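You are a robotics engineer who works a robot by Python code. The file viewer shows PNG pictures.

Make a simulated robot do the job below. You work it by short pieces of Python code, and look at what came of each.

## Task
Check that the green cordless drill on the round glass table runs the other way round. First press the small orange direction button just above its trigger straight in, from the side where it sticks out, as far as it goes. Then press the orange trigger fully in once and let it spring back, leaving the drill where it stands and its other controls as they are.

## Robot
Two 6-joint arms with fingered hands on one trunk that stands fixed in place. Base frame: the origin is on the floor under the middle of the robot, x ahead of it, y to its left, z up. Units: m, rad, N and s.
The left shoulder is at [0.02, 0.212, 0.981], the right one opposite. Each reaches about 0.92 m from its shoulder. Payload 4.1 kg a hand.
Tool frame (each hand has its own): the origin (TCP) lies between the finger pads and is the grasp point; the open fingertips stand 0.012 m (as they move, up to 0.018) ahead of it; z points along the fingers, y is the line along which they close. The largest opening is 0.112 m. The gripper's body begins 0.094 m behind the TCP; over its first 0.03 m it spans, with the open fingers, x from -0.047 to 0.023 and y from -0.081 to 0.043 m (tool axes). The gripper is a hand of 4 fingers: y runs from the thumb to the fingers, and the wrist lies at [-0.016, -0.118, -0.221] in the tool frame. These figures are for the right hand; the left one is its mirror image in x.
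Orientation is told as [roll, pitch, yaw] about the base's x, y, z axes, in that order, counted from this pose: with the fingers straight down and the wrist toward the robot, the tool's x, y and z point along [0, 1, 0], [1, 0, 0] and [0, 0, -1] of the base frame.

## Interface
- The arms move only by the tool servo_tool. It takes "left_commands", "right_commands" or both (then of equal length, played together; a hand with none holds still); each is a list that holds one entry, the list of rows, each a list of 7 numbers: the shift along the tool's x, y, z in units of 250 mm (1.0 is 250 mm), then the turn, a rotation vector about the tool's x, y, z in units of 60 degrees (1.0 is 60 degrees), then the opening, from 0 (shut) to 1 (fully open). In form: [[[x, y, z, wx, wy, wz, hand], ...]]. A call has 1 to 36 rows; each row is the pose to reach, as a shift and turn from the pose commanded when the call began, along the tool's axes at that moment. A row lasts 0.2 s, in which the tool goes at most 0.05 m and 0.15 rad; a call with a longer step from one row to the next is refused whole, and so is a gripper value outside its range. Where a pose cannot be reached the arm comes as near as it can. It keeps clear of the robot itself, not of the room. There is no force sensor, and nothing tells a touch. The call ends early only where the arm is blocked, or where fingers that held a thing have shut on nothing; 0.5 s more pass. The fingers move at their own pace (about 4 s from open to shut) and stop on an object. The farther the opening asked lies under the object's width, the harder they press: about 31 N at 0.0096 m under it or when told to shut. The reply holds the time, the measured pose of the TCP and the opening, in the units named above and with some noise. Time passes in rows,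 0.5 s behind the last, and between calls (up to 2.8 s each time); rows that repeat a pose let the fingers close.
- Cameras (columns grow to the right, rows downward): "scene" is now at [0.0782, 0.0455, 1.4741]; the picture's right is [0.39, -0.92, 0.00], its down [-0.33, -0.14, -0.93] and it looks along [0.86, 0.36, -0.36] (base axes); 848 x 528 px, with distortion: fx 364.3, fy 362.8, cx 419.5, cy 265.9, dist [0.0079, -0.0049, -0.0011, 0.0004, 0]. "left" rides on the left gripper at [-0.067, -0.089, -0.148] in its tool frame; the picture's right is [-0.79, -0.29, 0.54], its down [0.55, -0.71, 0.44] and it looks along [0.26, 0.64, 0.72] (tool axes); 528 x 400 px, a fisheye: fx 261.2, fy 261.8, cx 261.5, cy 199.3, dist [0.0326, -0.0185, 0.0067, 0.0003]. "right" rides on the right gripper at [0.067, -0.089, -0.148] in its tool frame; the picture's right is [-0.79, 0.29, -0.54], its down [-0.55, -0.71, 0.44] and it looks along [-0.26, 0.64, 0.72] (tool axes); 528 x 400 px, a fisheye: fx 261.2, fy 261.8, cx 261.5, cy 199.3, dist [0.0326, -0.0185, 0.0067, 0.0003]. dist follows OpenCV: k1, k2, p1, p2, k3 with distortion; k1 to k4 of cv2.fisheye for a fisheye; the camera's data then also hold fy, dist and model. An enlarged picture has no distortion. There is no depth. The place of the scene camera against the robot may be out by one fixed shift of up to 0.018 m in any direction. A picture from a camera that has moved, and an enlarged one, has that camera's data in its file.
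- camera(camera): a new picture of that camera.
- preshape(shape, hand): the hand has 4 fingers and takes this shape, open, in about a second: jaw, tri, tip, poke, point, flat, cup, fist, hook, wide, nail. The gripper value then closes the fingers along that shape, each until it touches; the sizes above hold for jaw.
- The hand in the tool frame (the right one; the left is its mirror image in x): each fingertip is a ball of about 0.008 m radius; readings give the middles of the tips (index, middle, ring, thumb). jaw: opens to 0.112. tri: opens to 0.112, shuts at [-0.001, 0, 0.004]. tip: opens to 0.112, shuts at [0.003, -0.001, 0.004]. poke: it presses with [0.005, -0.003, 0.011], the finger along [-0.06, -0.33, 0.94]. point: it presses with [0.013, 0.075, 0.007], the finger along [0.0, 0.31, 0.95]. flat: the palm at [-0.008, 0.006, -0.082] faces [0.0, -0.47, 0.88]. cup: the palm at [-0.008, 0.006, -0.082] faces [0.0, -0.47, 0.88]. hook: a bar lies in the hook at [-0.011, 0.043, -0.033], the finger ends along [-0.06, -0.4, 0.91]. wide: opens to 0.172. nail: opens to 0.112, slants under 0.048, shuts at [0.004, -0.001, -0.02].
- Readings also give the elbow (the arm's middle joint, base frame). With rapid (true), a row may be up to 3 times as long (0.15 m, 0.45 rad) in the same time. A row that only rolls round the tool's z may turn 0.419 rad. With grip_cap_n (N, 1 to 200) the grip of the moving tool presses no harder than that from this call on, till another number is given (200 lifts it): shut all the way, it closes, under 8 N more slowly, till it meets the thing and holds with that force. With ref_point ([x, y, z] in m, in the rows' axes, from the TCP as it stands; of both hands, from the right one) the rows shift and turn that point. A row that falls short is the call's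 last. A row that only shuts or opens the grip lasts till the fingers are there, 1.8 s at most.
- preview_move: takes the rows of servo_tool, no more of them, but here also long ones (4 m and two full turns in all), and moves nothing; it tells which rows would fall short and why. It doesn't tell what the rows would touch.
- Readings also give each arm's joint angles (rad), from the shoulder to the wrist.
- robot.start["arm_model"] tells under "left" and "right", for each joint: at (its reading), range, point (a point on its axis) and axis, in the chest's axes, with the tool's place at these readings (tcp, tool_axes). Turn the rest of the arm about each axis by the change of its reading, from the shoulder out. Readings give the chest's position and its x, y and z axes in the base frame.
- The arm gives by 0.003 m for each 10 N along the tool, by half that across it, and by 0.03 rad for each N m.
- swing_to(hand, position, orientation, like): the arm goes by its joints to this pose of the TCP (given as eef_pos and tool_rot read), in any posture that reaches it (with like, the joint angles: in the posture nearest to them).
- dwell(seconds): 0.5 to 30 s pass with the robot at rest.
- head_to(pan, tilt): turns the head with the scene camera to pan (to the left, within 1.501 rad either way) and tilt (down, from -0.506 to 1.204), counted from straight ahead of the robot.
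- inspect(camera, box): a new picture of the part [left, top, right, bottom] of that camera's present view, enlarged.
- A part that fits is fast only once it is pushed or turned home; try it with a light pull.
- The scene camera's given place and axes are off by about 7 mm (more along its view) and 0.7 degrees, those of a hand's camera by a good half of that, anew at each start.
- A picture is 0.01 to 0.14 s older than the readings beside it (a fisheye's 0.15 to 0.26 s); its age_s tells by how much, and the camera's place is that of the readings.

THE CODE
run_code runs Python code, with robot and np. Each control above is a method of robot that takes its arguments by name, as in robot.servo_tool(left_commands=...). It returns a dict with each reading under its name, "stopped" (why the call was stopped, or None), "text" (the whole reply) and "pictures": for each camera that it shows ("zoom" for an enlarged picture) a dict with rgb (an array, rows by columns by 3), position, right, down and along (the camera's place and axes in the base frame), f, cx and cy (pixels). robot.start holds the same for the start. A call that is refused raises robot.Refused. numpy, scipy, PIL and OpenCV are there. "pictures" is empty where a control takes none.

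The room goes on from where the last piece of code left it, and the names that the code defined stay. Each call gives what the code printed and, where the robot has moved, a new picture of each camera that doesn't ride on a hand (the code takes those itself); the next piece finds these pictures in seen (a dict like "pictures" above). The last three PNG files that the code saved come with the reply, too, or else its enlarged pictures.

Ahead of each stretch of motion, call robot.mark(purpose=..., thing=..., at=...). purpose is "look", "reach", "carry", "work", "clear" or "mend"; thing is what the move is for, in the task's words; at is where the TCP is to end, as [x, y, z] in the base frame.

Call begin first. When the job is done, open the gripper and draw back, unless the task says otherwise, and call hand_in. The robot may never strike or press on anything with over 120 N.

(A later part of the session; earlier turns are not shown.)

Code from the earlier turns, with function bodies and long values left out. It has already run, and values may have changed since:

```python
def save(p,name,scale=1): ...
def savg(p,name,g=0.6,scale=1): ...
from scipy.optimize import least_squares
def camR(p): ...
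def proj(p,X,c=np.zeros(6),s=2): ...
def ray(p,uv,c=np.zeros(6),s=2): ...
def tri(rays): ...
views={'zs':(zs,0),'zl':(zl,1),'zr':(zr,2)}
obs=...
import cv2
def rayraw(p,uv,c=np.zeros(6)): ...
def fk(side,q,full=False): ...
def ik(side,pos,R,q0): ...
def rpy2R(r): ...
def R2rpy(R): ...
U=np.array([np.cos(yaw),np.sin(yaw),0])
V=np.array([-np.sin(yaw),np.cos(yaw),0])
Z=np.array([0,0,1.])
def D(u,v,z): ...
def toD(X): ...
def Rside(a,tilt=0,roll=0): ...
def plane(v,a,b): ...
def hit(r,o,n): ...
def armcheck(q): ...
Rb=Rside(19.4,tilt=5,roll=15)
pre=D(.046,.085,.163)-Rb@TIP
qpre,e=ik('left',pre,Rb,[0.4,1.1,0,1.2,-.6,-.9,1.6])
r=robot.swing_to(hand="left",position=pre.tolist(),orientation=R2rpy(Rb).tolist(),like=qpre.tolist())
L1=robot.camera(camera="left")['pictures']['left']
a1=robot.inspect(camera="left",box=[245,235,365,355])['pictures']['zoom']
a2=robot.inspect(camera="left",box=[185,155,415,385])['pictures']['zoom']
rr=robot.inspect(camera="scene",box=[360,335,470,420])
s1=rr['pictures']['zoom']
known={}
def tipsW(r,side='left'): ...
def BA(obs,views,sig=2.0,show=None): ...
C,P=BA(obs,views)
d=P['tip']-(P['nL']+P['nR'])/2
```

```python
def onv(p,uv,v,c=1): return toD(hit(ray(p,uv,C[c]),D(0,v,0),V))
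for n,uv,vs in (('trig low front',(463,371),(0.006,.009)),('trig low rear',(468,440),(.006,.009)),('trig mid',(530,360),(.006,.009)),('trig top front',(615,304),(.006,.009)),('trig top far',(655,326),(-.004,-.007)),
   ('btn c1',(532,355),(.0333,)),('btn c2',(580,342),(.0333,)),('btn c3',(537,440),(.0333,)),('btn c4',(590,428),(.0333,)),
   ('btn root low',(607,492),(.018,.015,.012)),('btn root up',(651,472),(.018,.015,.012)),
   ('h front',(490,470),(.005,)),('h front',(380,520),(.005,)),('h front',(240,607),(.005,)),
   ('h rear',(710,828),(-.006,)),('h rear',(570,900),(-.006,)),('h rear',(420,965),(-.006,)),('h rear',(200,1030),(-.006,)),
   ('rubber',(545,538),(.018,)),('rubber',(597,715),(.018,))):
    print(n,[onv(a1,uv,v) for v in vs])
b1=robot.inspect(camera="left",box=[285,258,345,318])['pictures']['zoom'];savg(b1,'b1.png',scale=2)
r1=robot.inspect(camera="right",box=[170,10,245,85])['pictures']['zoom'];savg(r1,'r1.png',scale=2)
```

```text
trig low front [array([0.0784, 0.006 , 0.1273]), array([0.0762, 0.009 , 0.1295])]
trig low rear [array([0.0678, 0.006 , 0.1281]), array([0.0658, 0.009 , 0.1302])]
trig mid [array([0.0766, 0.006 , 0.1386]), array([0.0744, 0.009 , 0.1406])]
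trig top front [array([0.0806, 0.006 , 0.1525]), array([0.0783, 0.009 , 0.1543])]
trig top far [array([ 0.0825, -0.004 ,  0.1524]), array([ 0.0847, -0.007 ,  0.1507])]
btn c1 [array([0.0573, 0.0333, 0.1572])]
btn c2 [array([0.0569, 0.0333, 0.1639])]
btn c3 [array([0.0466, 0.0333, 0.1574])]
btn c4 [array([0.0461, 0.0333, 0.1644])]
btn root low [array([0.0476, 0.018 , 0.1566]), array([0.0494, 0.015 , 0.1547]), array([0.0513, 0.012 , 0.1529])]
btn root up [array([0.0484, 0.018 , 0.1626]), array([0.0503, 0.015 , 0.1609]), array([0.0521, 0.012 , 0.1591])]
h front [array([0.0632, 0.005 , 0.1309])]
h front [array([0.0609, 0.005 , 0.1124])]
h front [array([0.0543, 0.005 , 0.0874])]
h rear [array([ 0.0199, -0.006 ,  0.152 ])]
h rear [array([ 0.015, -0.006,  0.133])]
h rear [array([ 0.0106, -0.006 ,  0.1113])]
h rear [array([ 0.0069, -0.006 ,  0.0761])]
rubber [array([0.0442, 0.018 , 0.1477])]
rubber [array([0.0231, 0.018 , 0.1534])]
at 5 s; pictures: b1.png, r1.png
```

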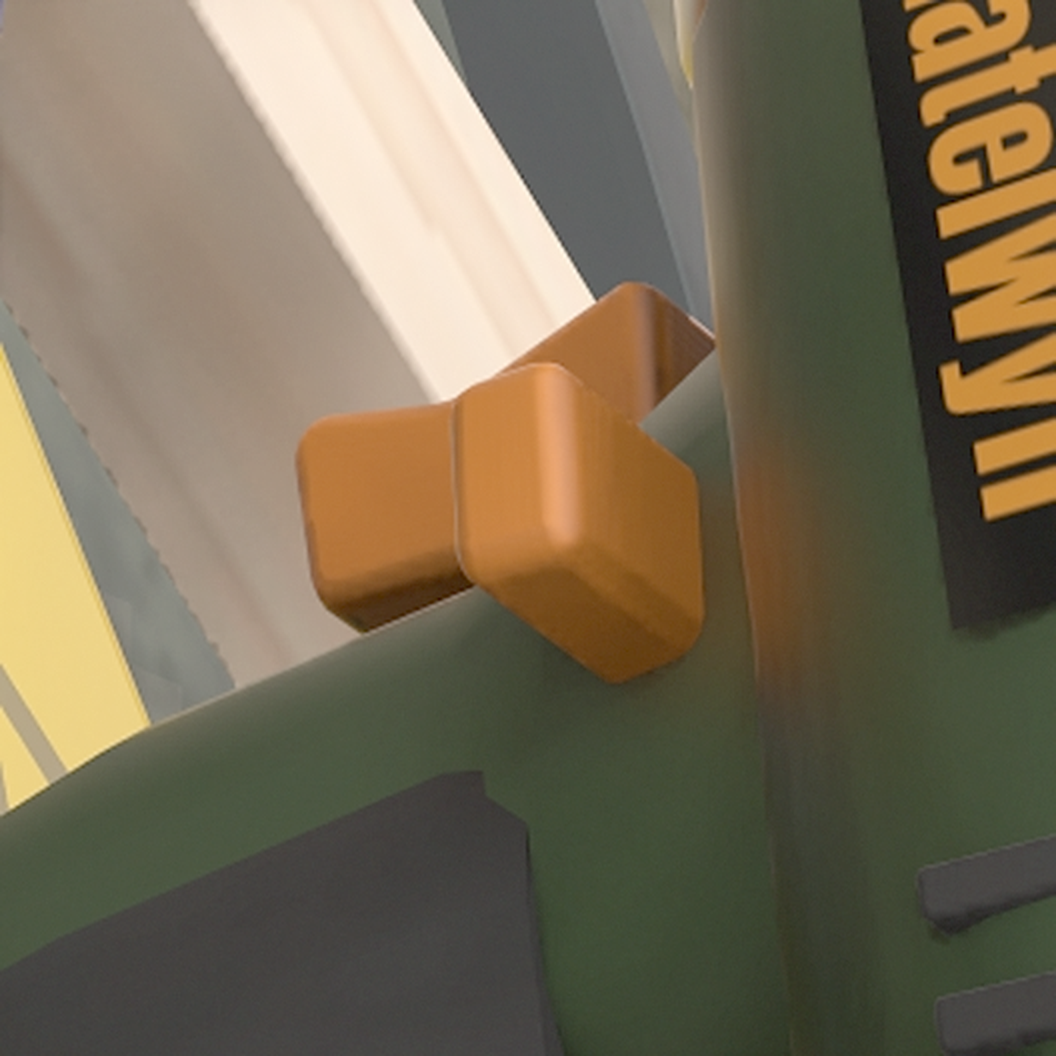

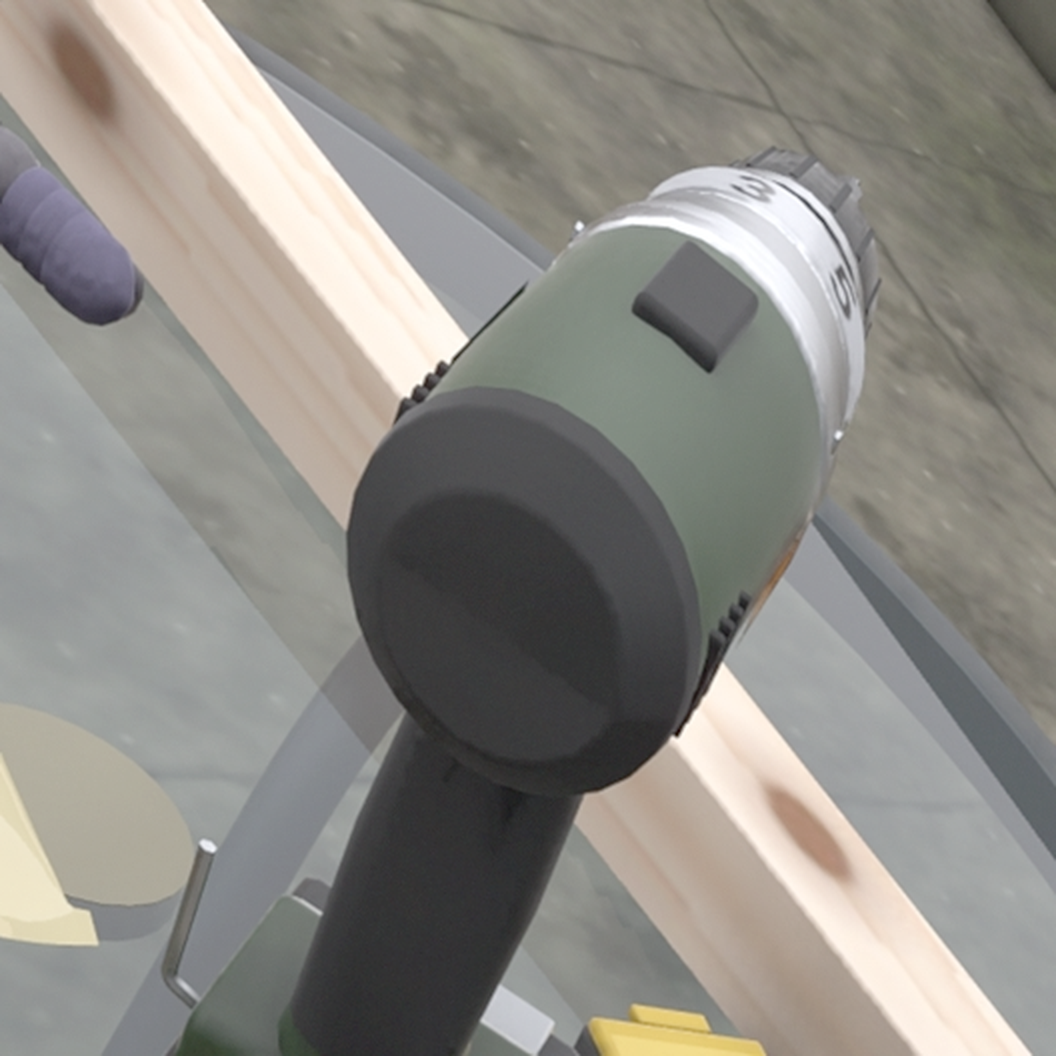

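```python
state={'r':r}
def pose(side='left'):
    r=state['r'];return np.array(r[side+'_eef_pos']),rpy2R(r[side+'_tool_rot'])
def ease(n): 
    s=np.arange(1,n+1)/n;return s*s*(3-2*s)
def play(dps,gs,dRs=None,**kw):
    p,R=pose();rows=[]
    for i,dp in enumerate(dps):
        w=np.zeros(3) if dRs is None else R.T@dRs[i]
        rows.append([*(R.T@dp/0.25),*(w/np.radians(60)),float(gs[i])])
    r=robot.servo_tool(left_commands=[[list(map(float,x)) for x in rows]],**kw);state['r']=r
    print('t',r['t'],'stopped',r['stopped'],'tcp',toD(r['left_eef_pos']),r['left_tool_rot'],'gap',r['left_finger_gap'],'\n tips',r['left_fingertips'],'\n index',toD(tipsW(r)[0]),'thumb',toD(tipsW(r)[3]))
    return r
def gray(p): return cv2.GaussianBlur(cv2.cvtColor(p['rgb'],cv2.COLOR_RGB2GRAY).astype(np.float32),(0,0),1)
def shift(p0,p1,box,m=40):
    x0,y0,x1,y1=[int(b/2) for b in box];g0,g1=gray(p0),gray(p1)
    X0,Y0=max(0,x0-m),max(0,y0-m)
    s=cv2.matchTemplate(g1[Y0:y1+m,X0:x1+m],g0[y0:y1,x0:x1],cv2.TM_CCOEFF_NORMED)
    j,i=np.unravel_index(s.argmax(),s.shape)
    def sub(a,b,c): return 0.5*(a-c)/(a-2*b+c)
    dx=sub(*s[j,i-1:i+2]) if 0<i<s.shape[1]-1 else 0; dy=sub(*s[j-1:j+2,i]) if 0<j<s.shape[0]-1 else 0
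    return np.array([i+dx+X0-x0,j+dy+Y0-y0]),s.max()
def look(tag,box=[245,235,325,315]):
    s=robot.inspect(camera="scene",box=[360,335,470,420])['pictures']['zoom']
    rz=robot.inspect(camera="right",box=[170,10,245,85])['pictures']['zoom']
    a=robot.inspect(camera="left",box=box)['pictures']['zoom']
    for n,p0,p1,b,X in (('scene top',s1,s,(1010,60,1140,180),P['sRL']),('scene foot',s1,s,(1030,900,1230,1000),P['nL']),('right top',r1,rz,(625,230,770,380),P['sRL'])):
        d,c=shift(p0,p1,b);print(n,'mm',np.round(d*1000*((X-p0['position'])@p0['along'])/p0['f'],2),round(float(c),3))
    savg(rz,'r'+tag+'.png',scale=2);savg(s,'s'+tag+'.png',scale=2);savg(a,'a'+tag+'.png',scale=2)
    return s,rz,a
tipnow=tipsW(r)[0]
d1=D(.0518,.0455,.1602)-tipnow
robot.mark(purpose="reach",thing="orange direction button of the green cordless drill",at=(pose()[0]+d1).tolist())
lat=d1-V*(d1@V)
dps=[V*(d1@V)*s+lat*min(1,s*1.4) for s in ease(6)]
r=play(dps,[0]*6)
s2,r2,a3=look('_2')
```

```text
t 6.4 stopped None tcp [0.0514 0.0481 0.1555] [-1.394, 0.218, 0.92] gap 0.0001 
 tips [[-0.0061, -0.0029, 0.0012], [0.011, -0.0157, -0.0346], [0.0271, -0.0221, -0.0447], [-0.0069, -0.0039, -0.0452]] 
 index [0.0508 0.0455 0.1618] thumb [0.0352 0.0882 0.1707]
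scene top mm [0.01 0.02] 0.999
scene foot mm [0.03 0.01] 0.981
right top mm [0.22 0.02] 0.999
at 6 s; pictures: scene, r_2.png, s_2.png, a_2.png
```

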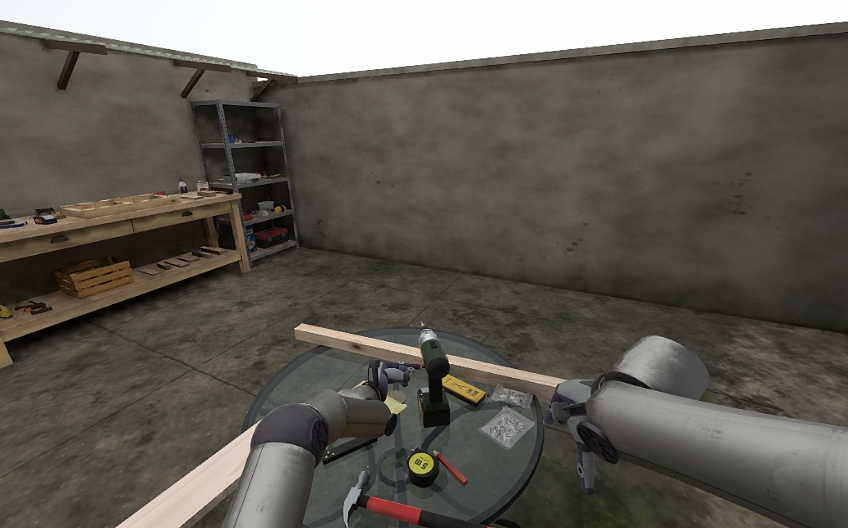

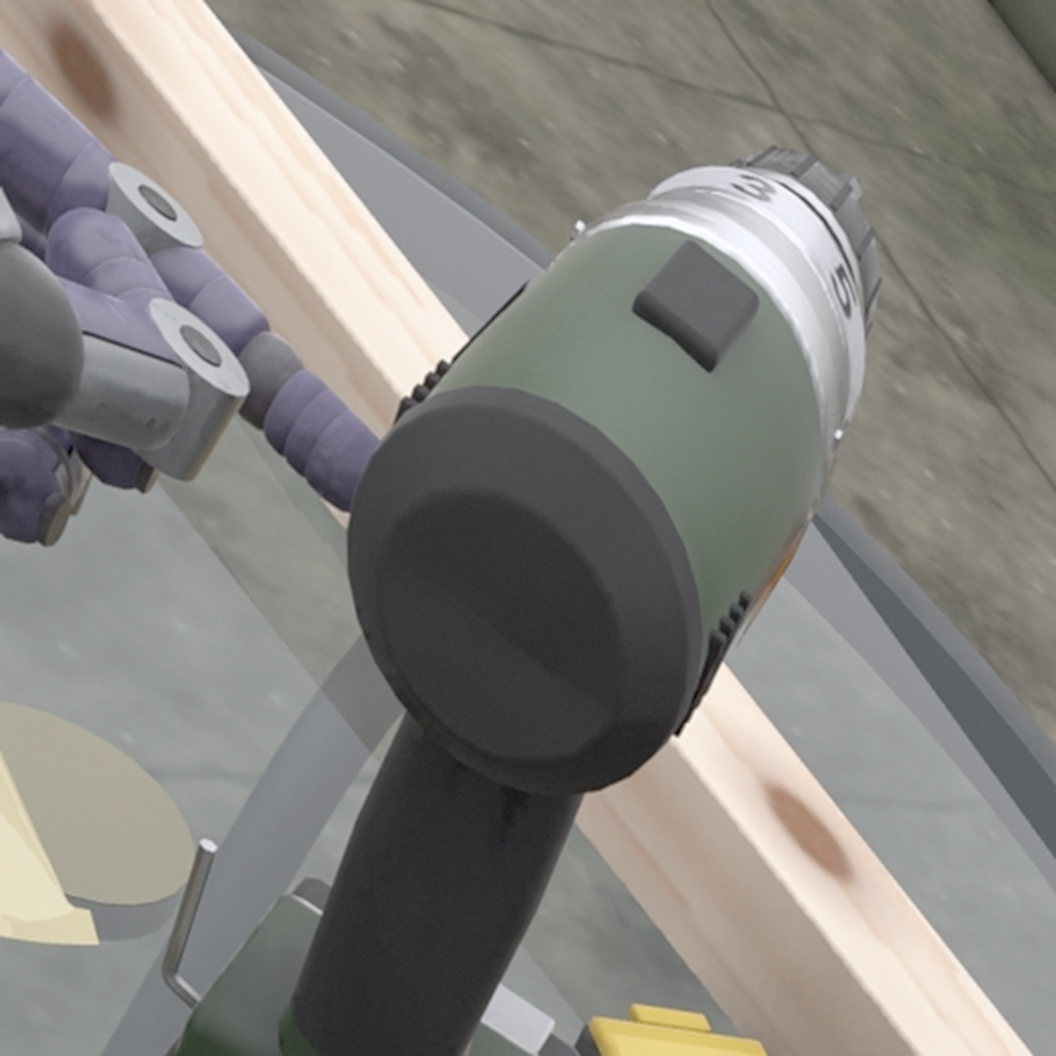

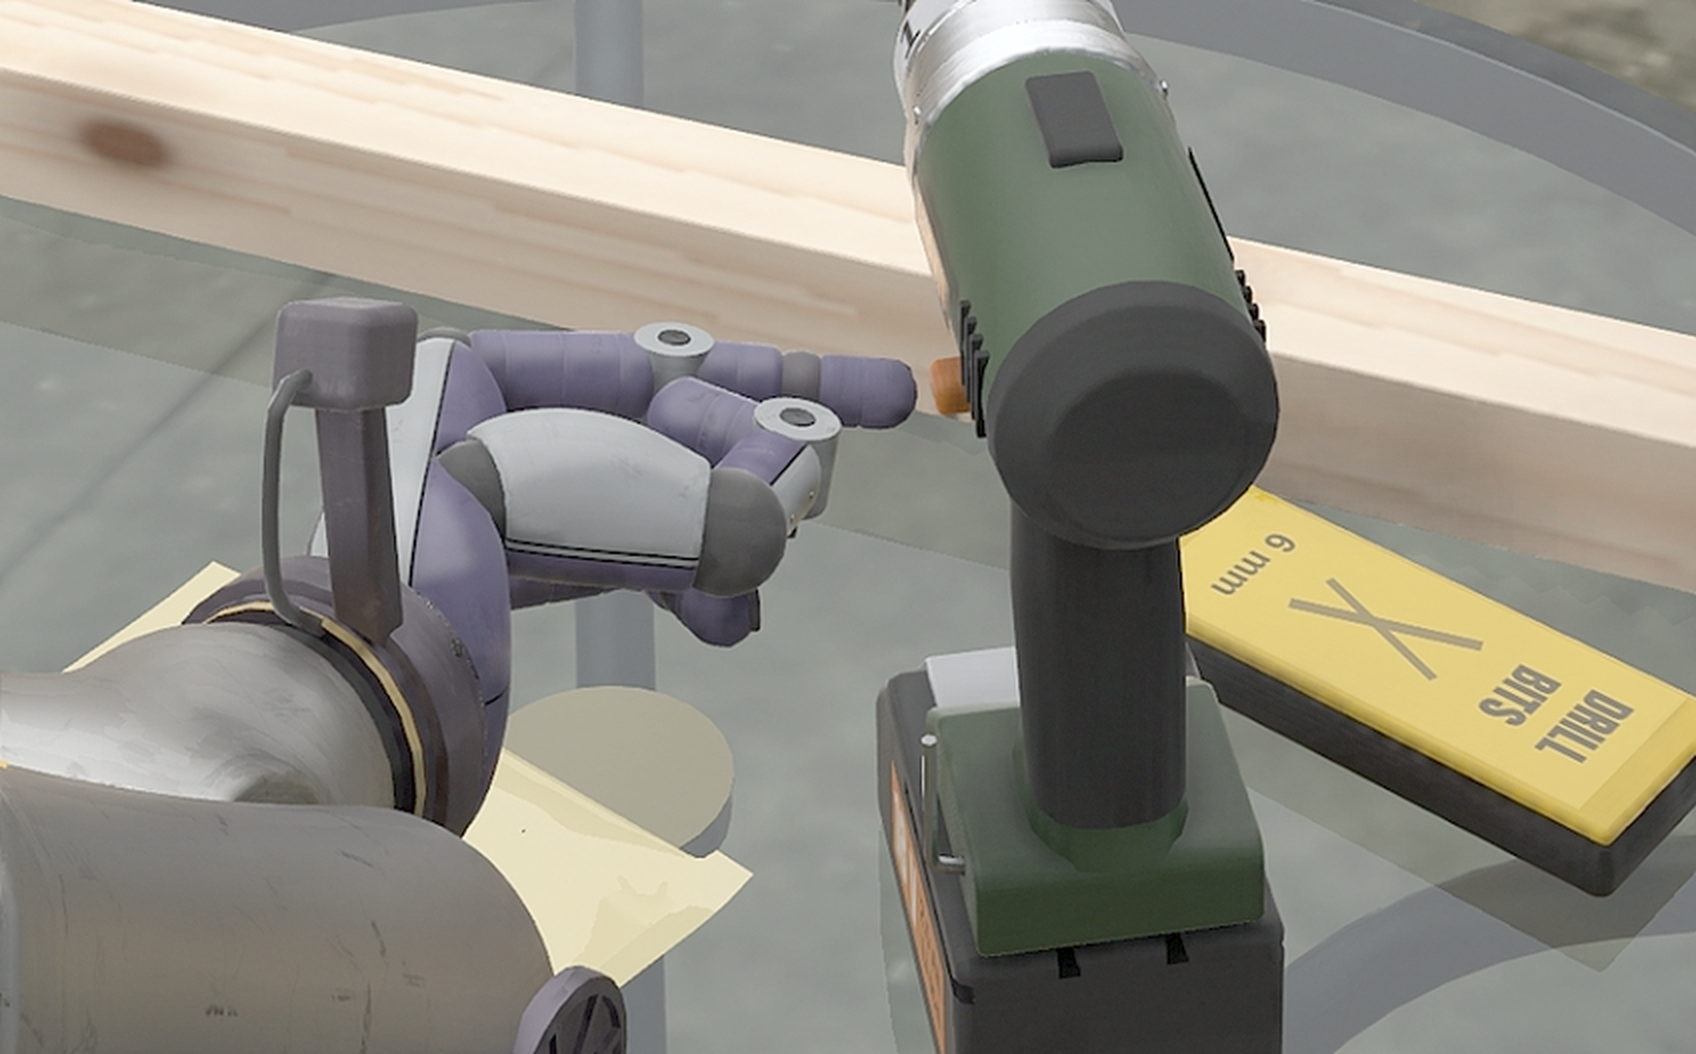

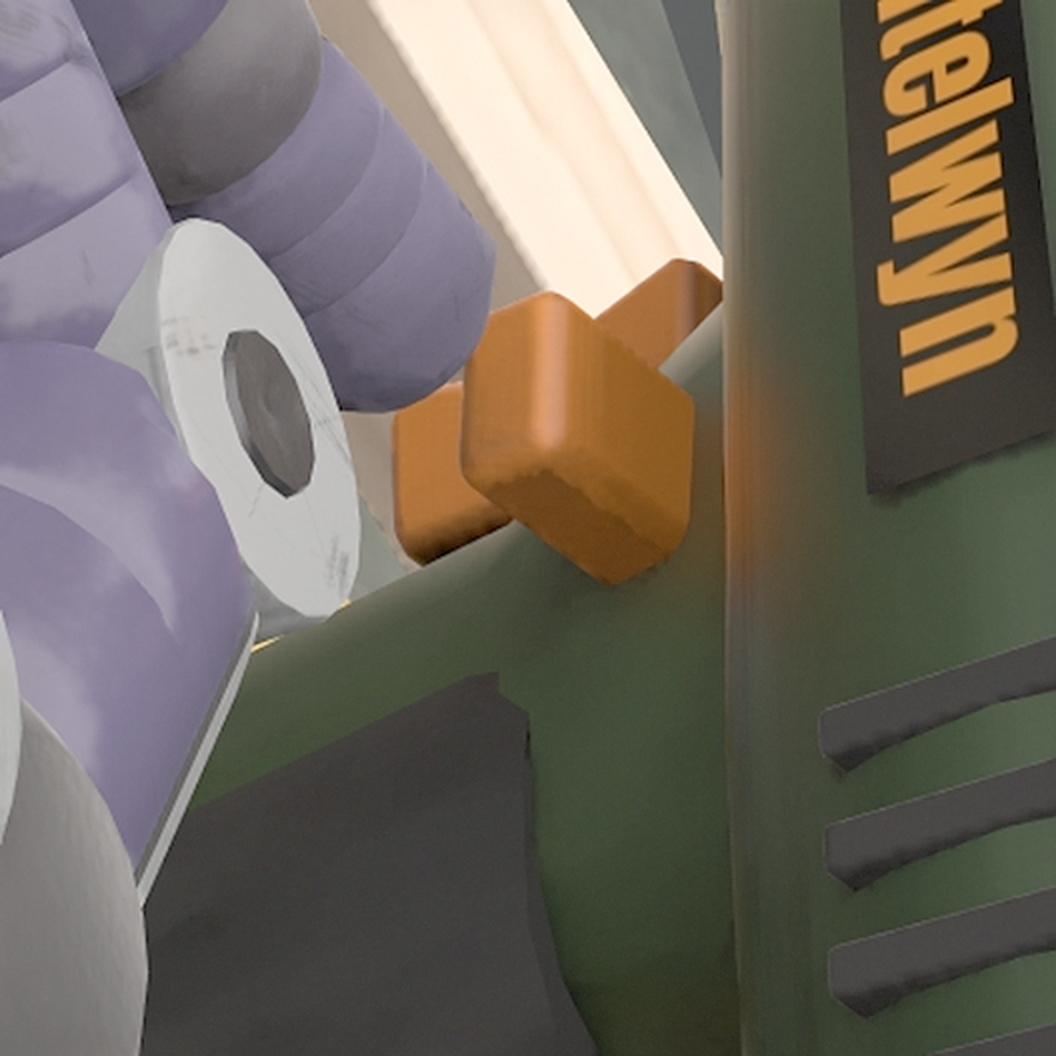

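```python
y2=np.radians(32.2);U2=np.array([np.cos(y2),np.sin(y2),0]);V2=np.array([-np.sin(y2),np.cos(y2),0])
lat=0.0008*U-0.0017*Z
robot.mark(purpose="work",thing="orange direction button of the green cordless drill",at=(pose()[0]+lat-0.011*V2).tolist())
dps=[-0.011*V2*s+lat*min(1,s*3.5) for s in np.arange(1,8)/7]
r=play(dps,[0]*7)
s3,r3,a4=look('_3')
```

```text
t 8.2 stopped None tcp [0.0534 0.0387 0.1536] [-1.394, 0.218, 0.922] gap 0.0001 
 tips [[-0.0063, -0.0012, 0.0037], [0.011, -0.0157, -0.0346], [0.0271, -0.0221, -0.0447], [-0.0069, -0.0039, -0.0452]] 
 index [0.0551 0.0343 0.1593] thumb [0.0371 0.0788 0.1688]
scene top mm [0.15 0.01] 0.994
scene foot mm [0.14 0.02] 0.972
right top mm [0.06 0.04] 0.999
at 8 s; pictures: scene, r_3.png, s_3.png, a_3.png
```

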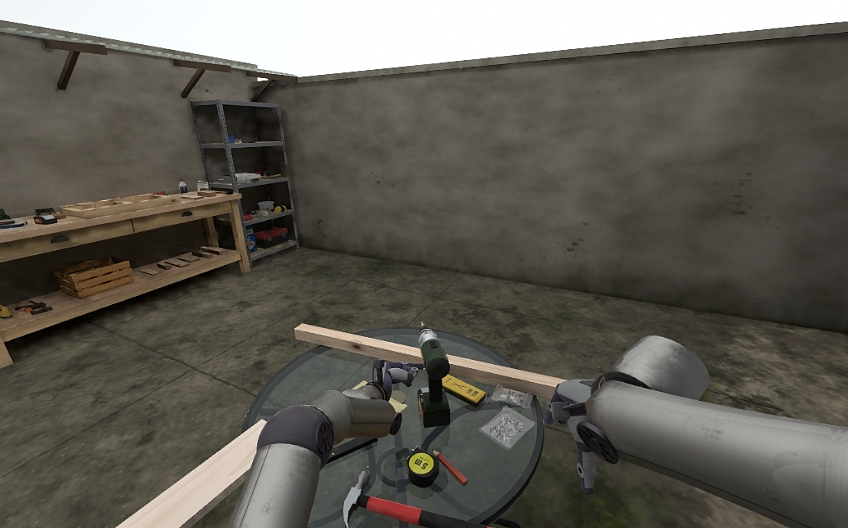

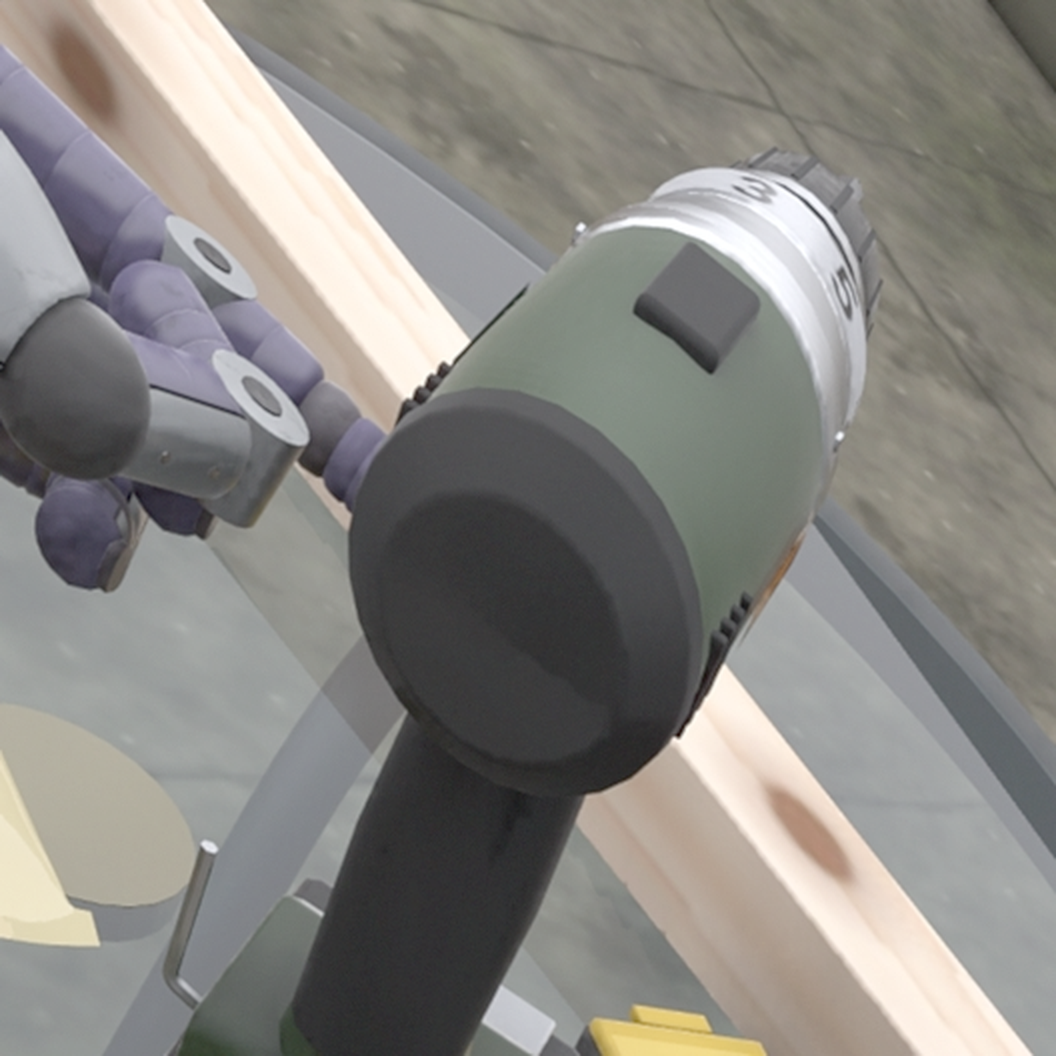

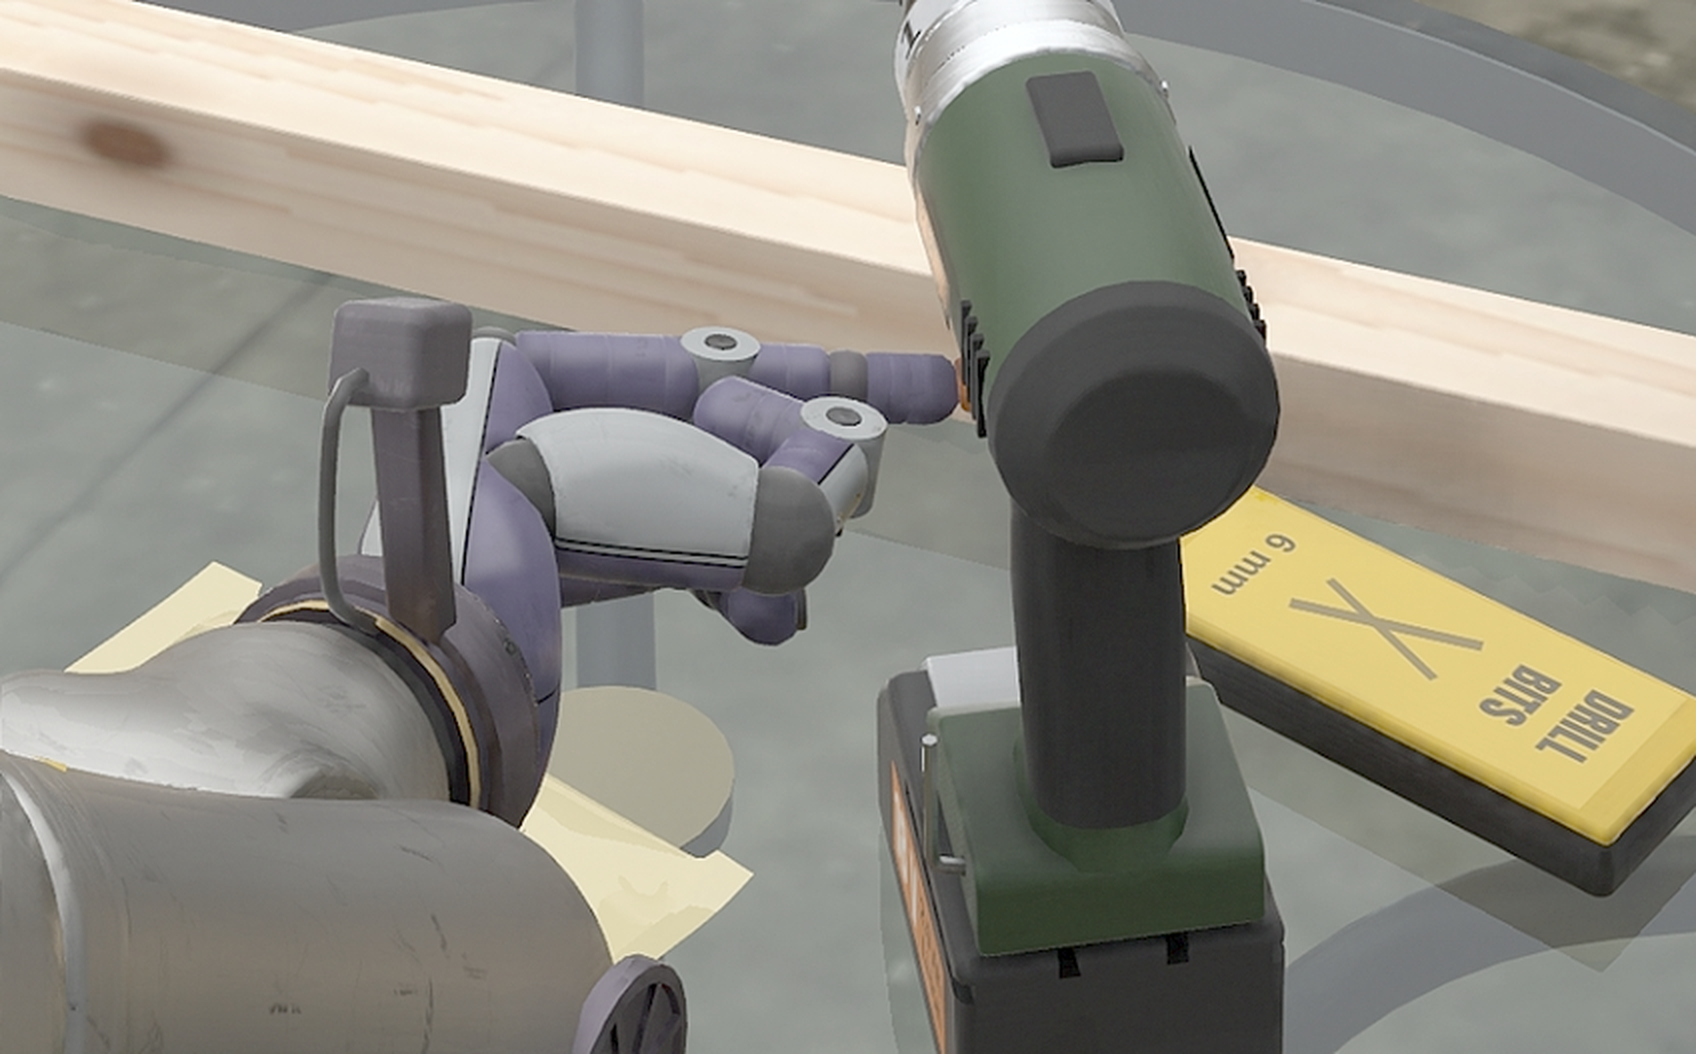

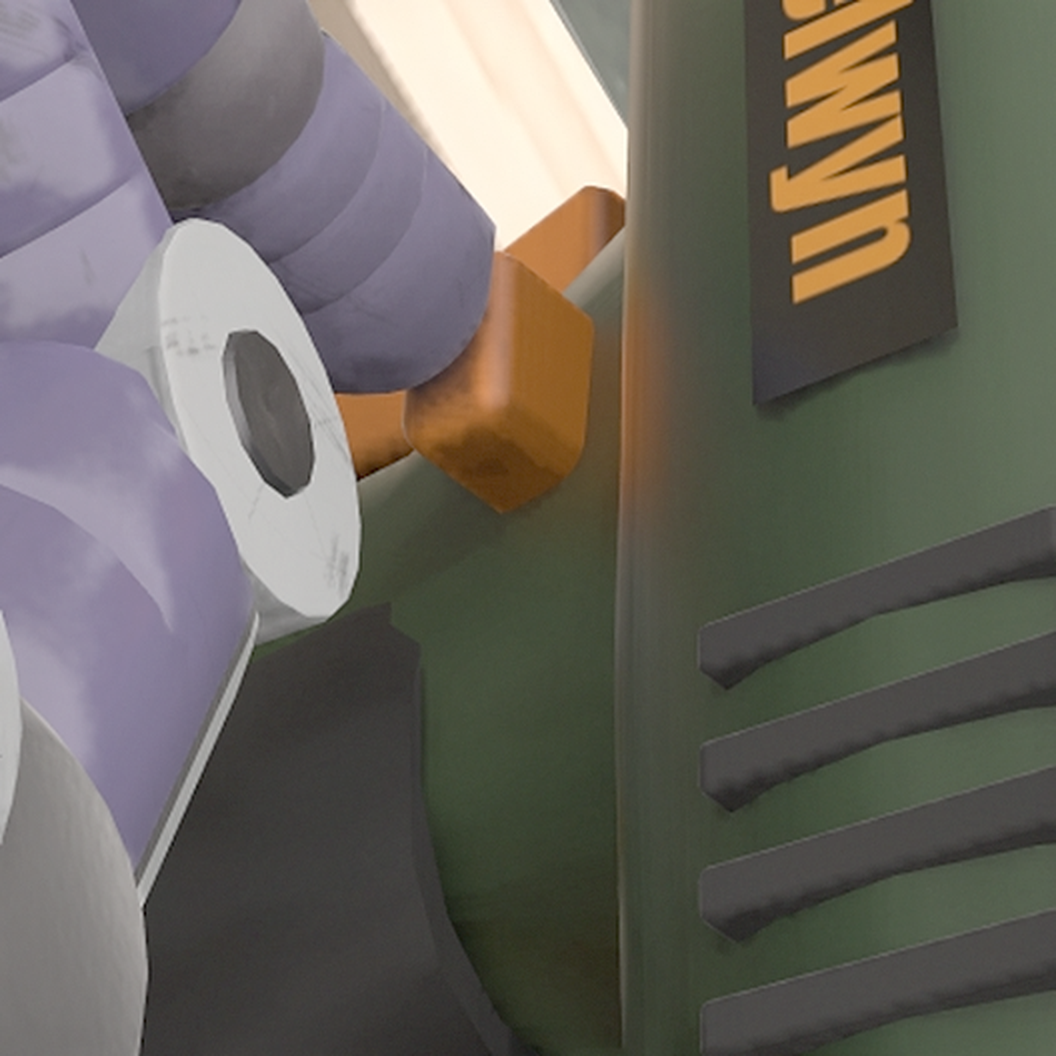

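```python
def alongv(p,uv,X0,d=None):
    d=V2 if d is None else d
    ts=np.linspace(-.03,.02,501);e=np.linalg.norm(proj(p,X0+ts[:,None]*d,C[1])-uv,axis=1);return round(ts[e.argmin()]*1000,1),round(e.min(),1)
Xc=D(*onv(a3,(550,440),.0333));Xr=D(*onv(a3,(612,585),.0185))
print('end',alongv(a4,(495,410),Xc),'root',alongv(a4,(505,513),Xr))
robot.mark(purpose="work",thing="orange direction button of the green cordless drill",at=(pose()[0]-0.005*V2).tolist())
dps=[(-0.005*V2-0.0007*U2)*s for s in np.arange(1,5)/4]
r=play(dps,[0]*4)
s4,r4,a5=look('_4')
```

```text
end (np.float64(-4.9), np.float64(4.1)) root (np.float64(0.7), np.float64(1.5))
t 9.3 stopped None tcp [0.0522 0.0338 0.1539] [-1.394, 0.218, 0.922] gap 0.0001 
 tips [[-0.0065, 0.0013, 0.0044], [0.011, -0.0157, -0.0346], [0.0271, -0.0221, -0.0447], [-0.0069, -0.0039, -0.0452]] 
 index [0.0566 0.0296 0.1591] thumb [0.0359 0.0739 0.1691]
scene top mm [ 0.32 -0.01] 0.993
scene foot mm [ 0.24 -0.02] 0.97
right top mm [0.07 0.  ] 0.999
at 9 s; pictures: scene, r_4.png, s_4.png, a_4.png
```

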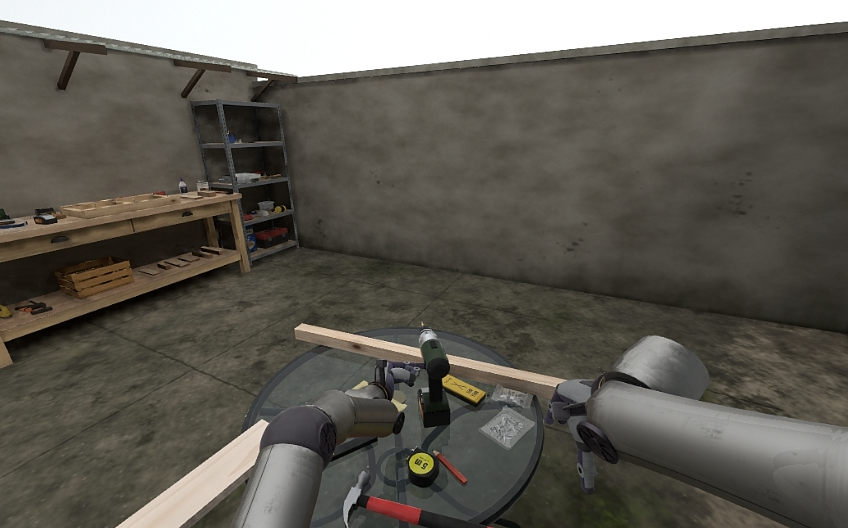

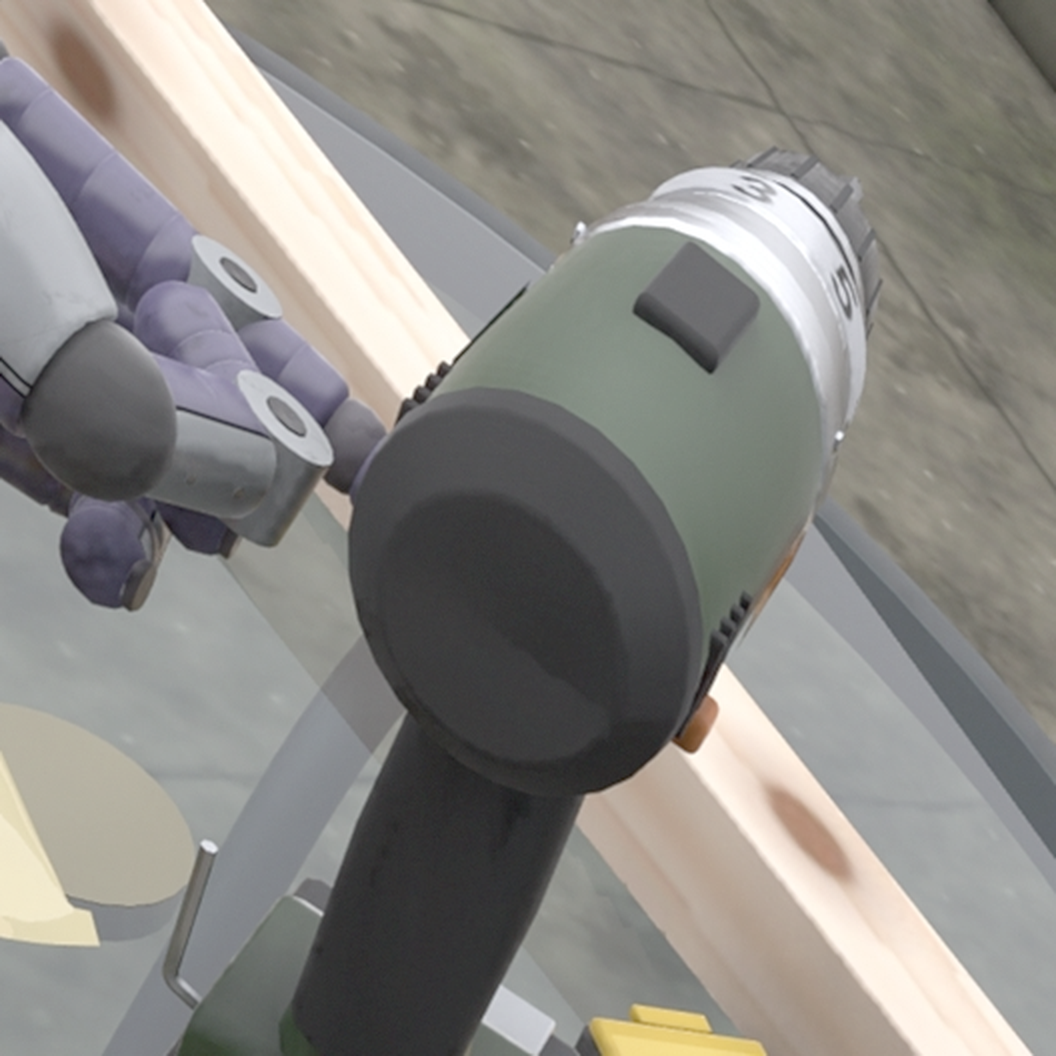

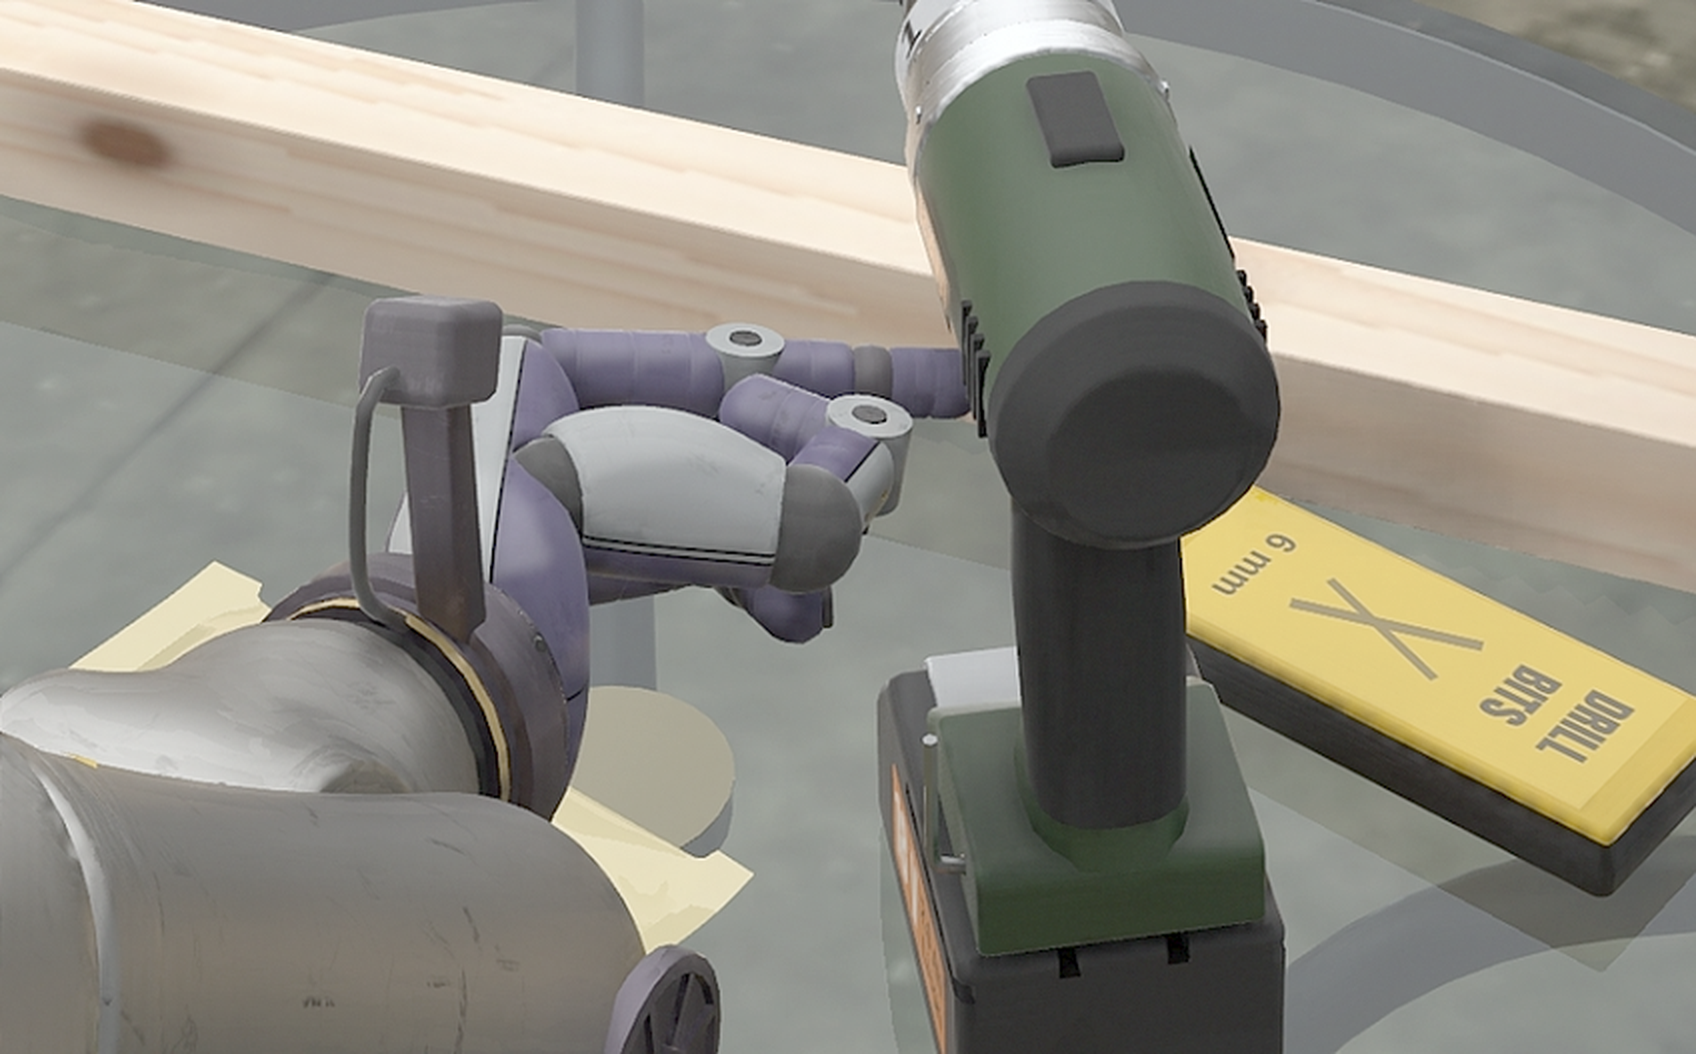

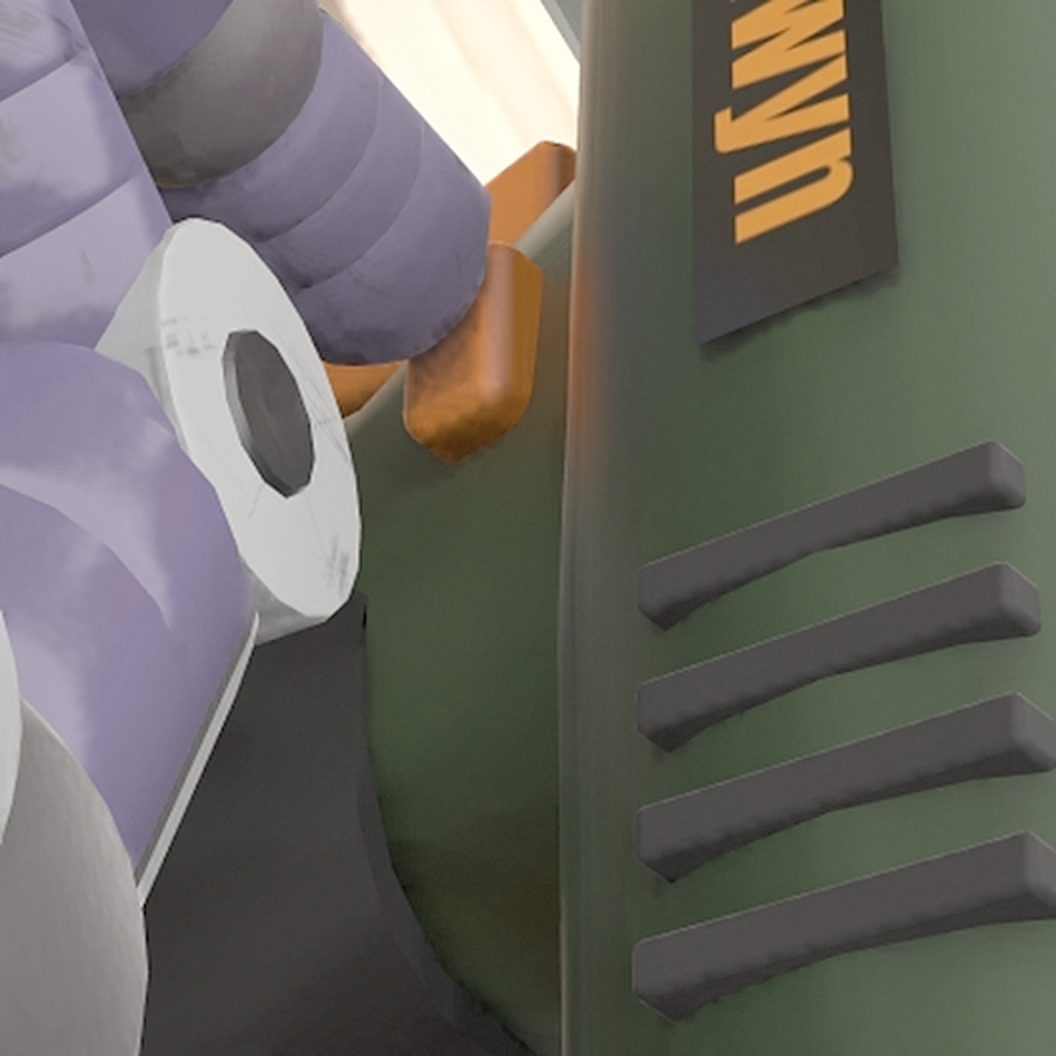

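```python
print('end',alongv(a5,(495,393),Xc),'root',alongv(a5,(451,464),Xr))
print('right end', alongv(r4,(707,728),D(.0525,-.025,.1609)) if False else None)
def alongc(p,c,uv,X0,d):
    ts=np.linspace(-.03,.03,601);e=np.linalg.norm(proj(p,X0+ts[:,None]*d,C[c])-uv,axis=1);return toD(X0+ts[e.argmin()]*d),round(e.min(),1)
print(alongc(r4,2,(708,729),P['btn']-0.06*V2,V2))
print('switch centre',(toD(P['sRL'])+toD(P['sRR']))/2, proj(r4,np.array([P['sRL'],P['sRR']]),C[2]))
rb0=robot.inspect(camera="right",box=[200,45,240,85])['pictures']['zoom'];savg(rb0,'rb0.png',scale=2)
```

```text
end (np.float64(-10.5), np.float64(31.7)) root (np.float64(-0.3), np.float64(32.5))
right end None
(array([ 0.0526, -0.0306,  0.1609]), np.float64(2.0))
switch centre [0.0422 0.0009 0.2207] [[635.659  308.6616]
 [712.311  369.0936]]
at 9 s; pictures: rb0.png
```

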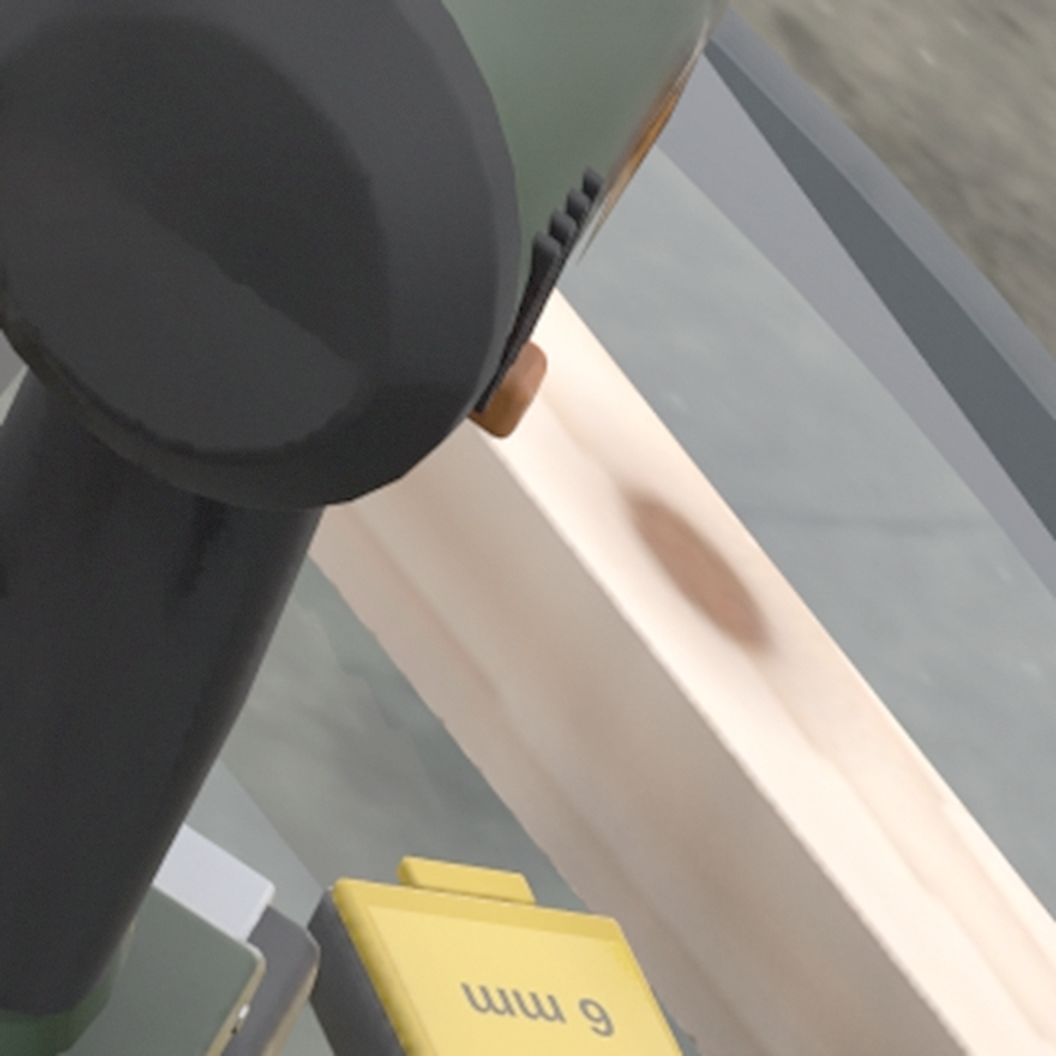

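```python
robot.mark(purpose="work",thing="orange direction button of the green cordless drill",at=(pose()[0]-0.003*V2).tolist())
dps=[(-0.003*V2-0.001*U2)*s for s in np.arange(1,4)/3]
r=play(dps,[0]*3)
s5,r5,a6=look('_5')
rb1=robot.inspect(camera="right",box=[200,45,240,85])['pictures']['zoom'];savg(rb1,'rb1.png',scale=2)
```

```text
t 10.4 stopped None tcp [0.0526 0.0302 0.1557] [-1.397, 0.218, 0.922] gap 0.0001 
 tips [[-0.0065, 0.0013, 0.0044], [0.011, -0.0157, -0.0346], [0.0271, -0.0221, -0.0447], [-0.0069, -0.0039, -0.0452]] 
 index [0.0569 0.026  0.1609] thumb [0.0362 0.0703 0.1708]
scene top mm [ 1.86 -0.41] 0.993
scene foot mm [ 0.6  -0.23] 0.949
right top mm [1.97 1.15] 0.999
at 10 s; pictures: scene, s_5.png, a_5.png, rb1.png
```

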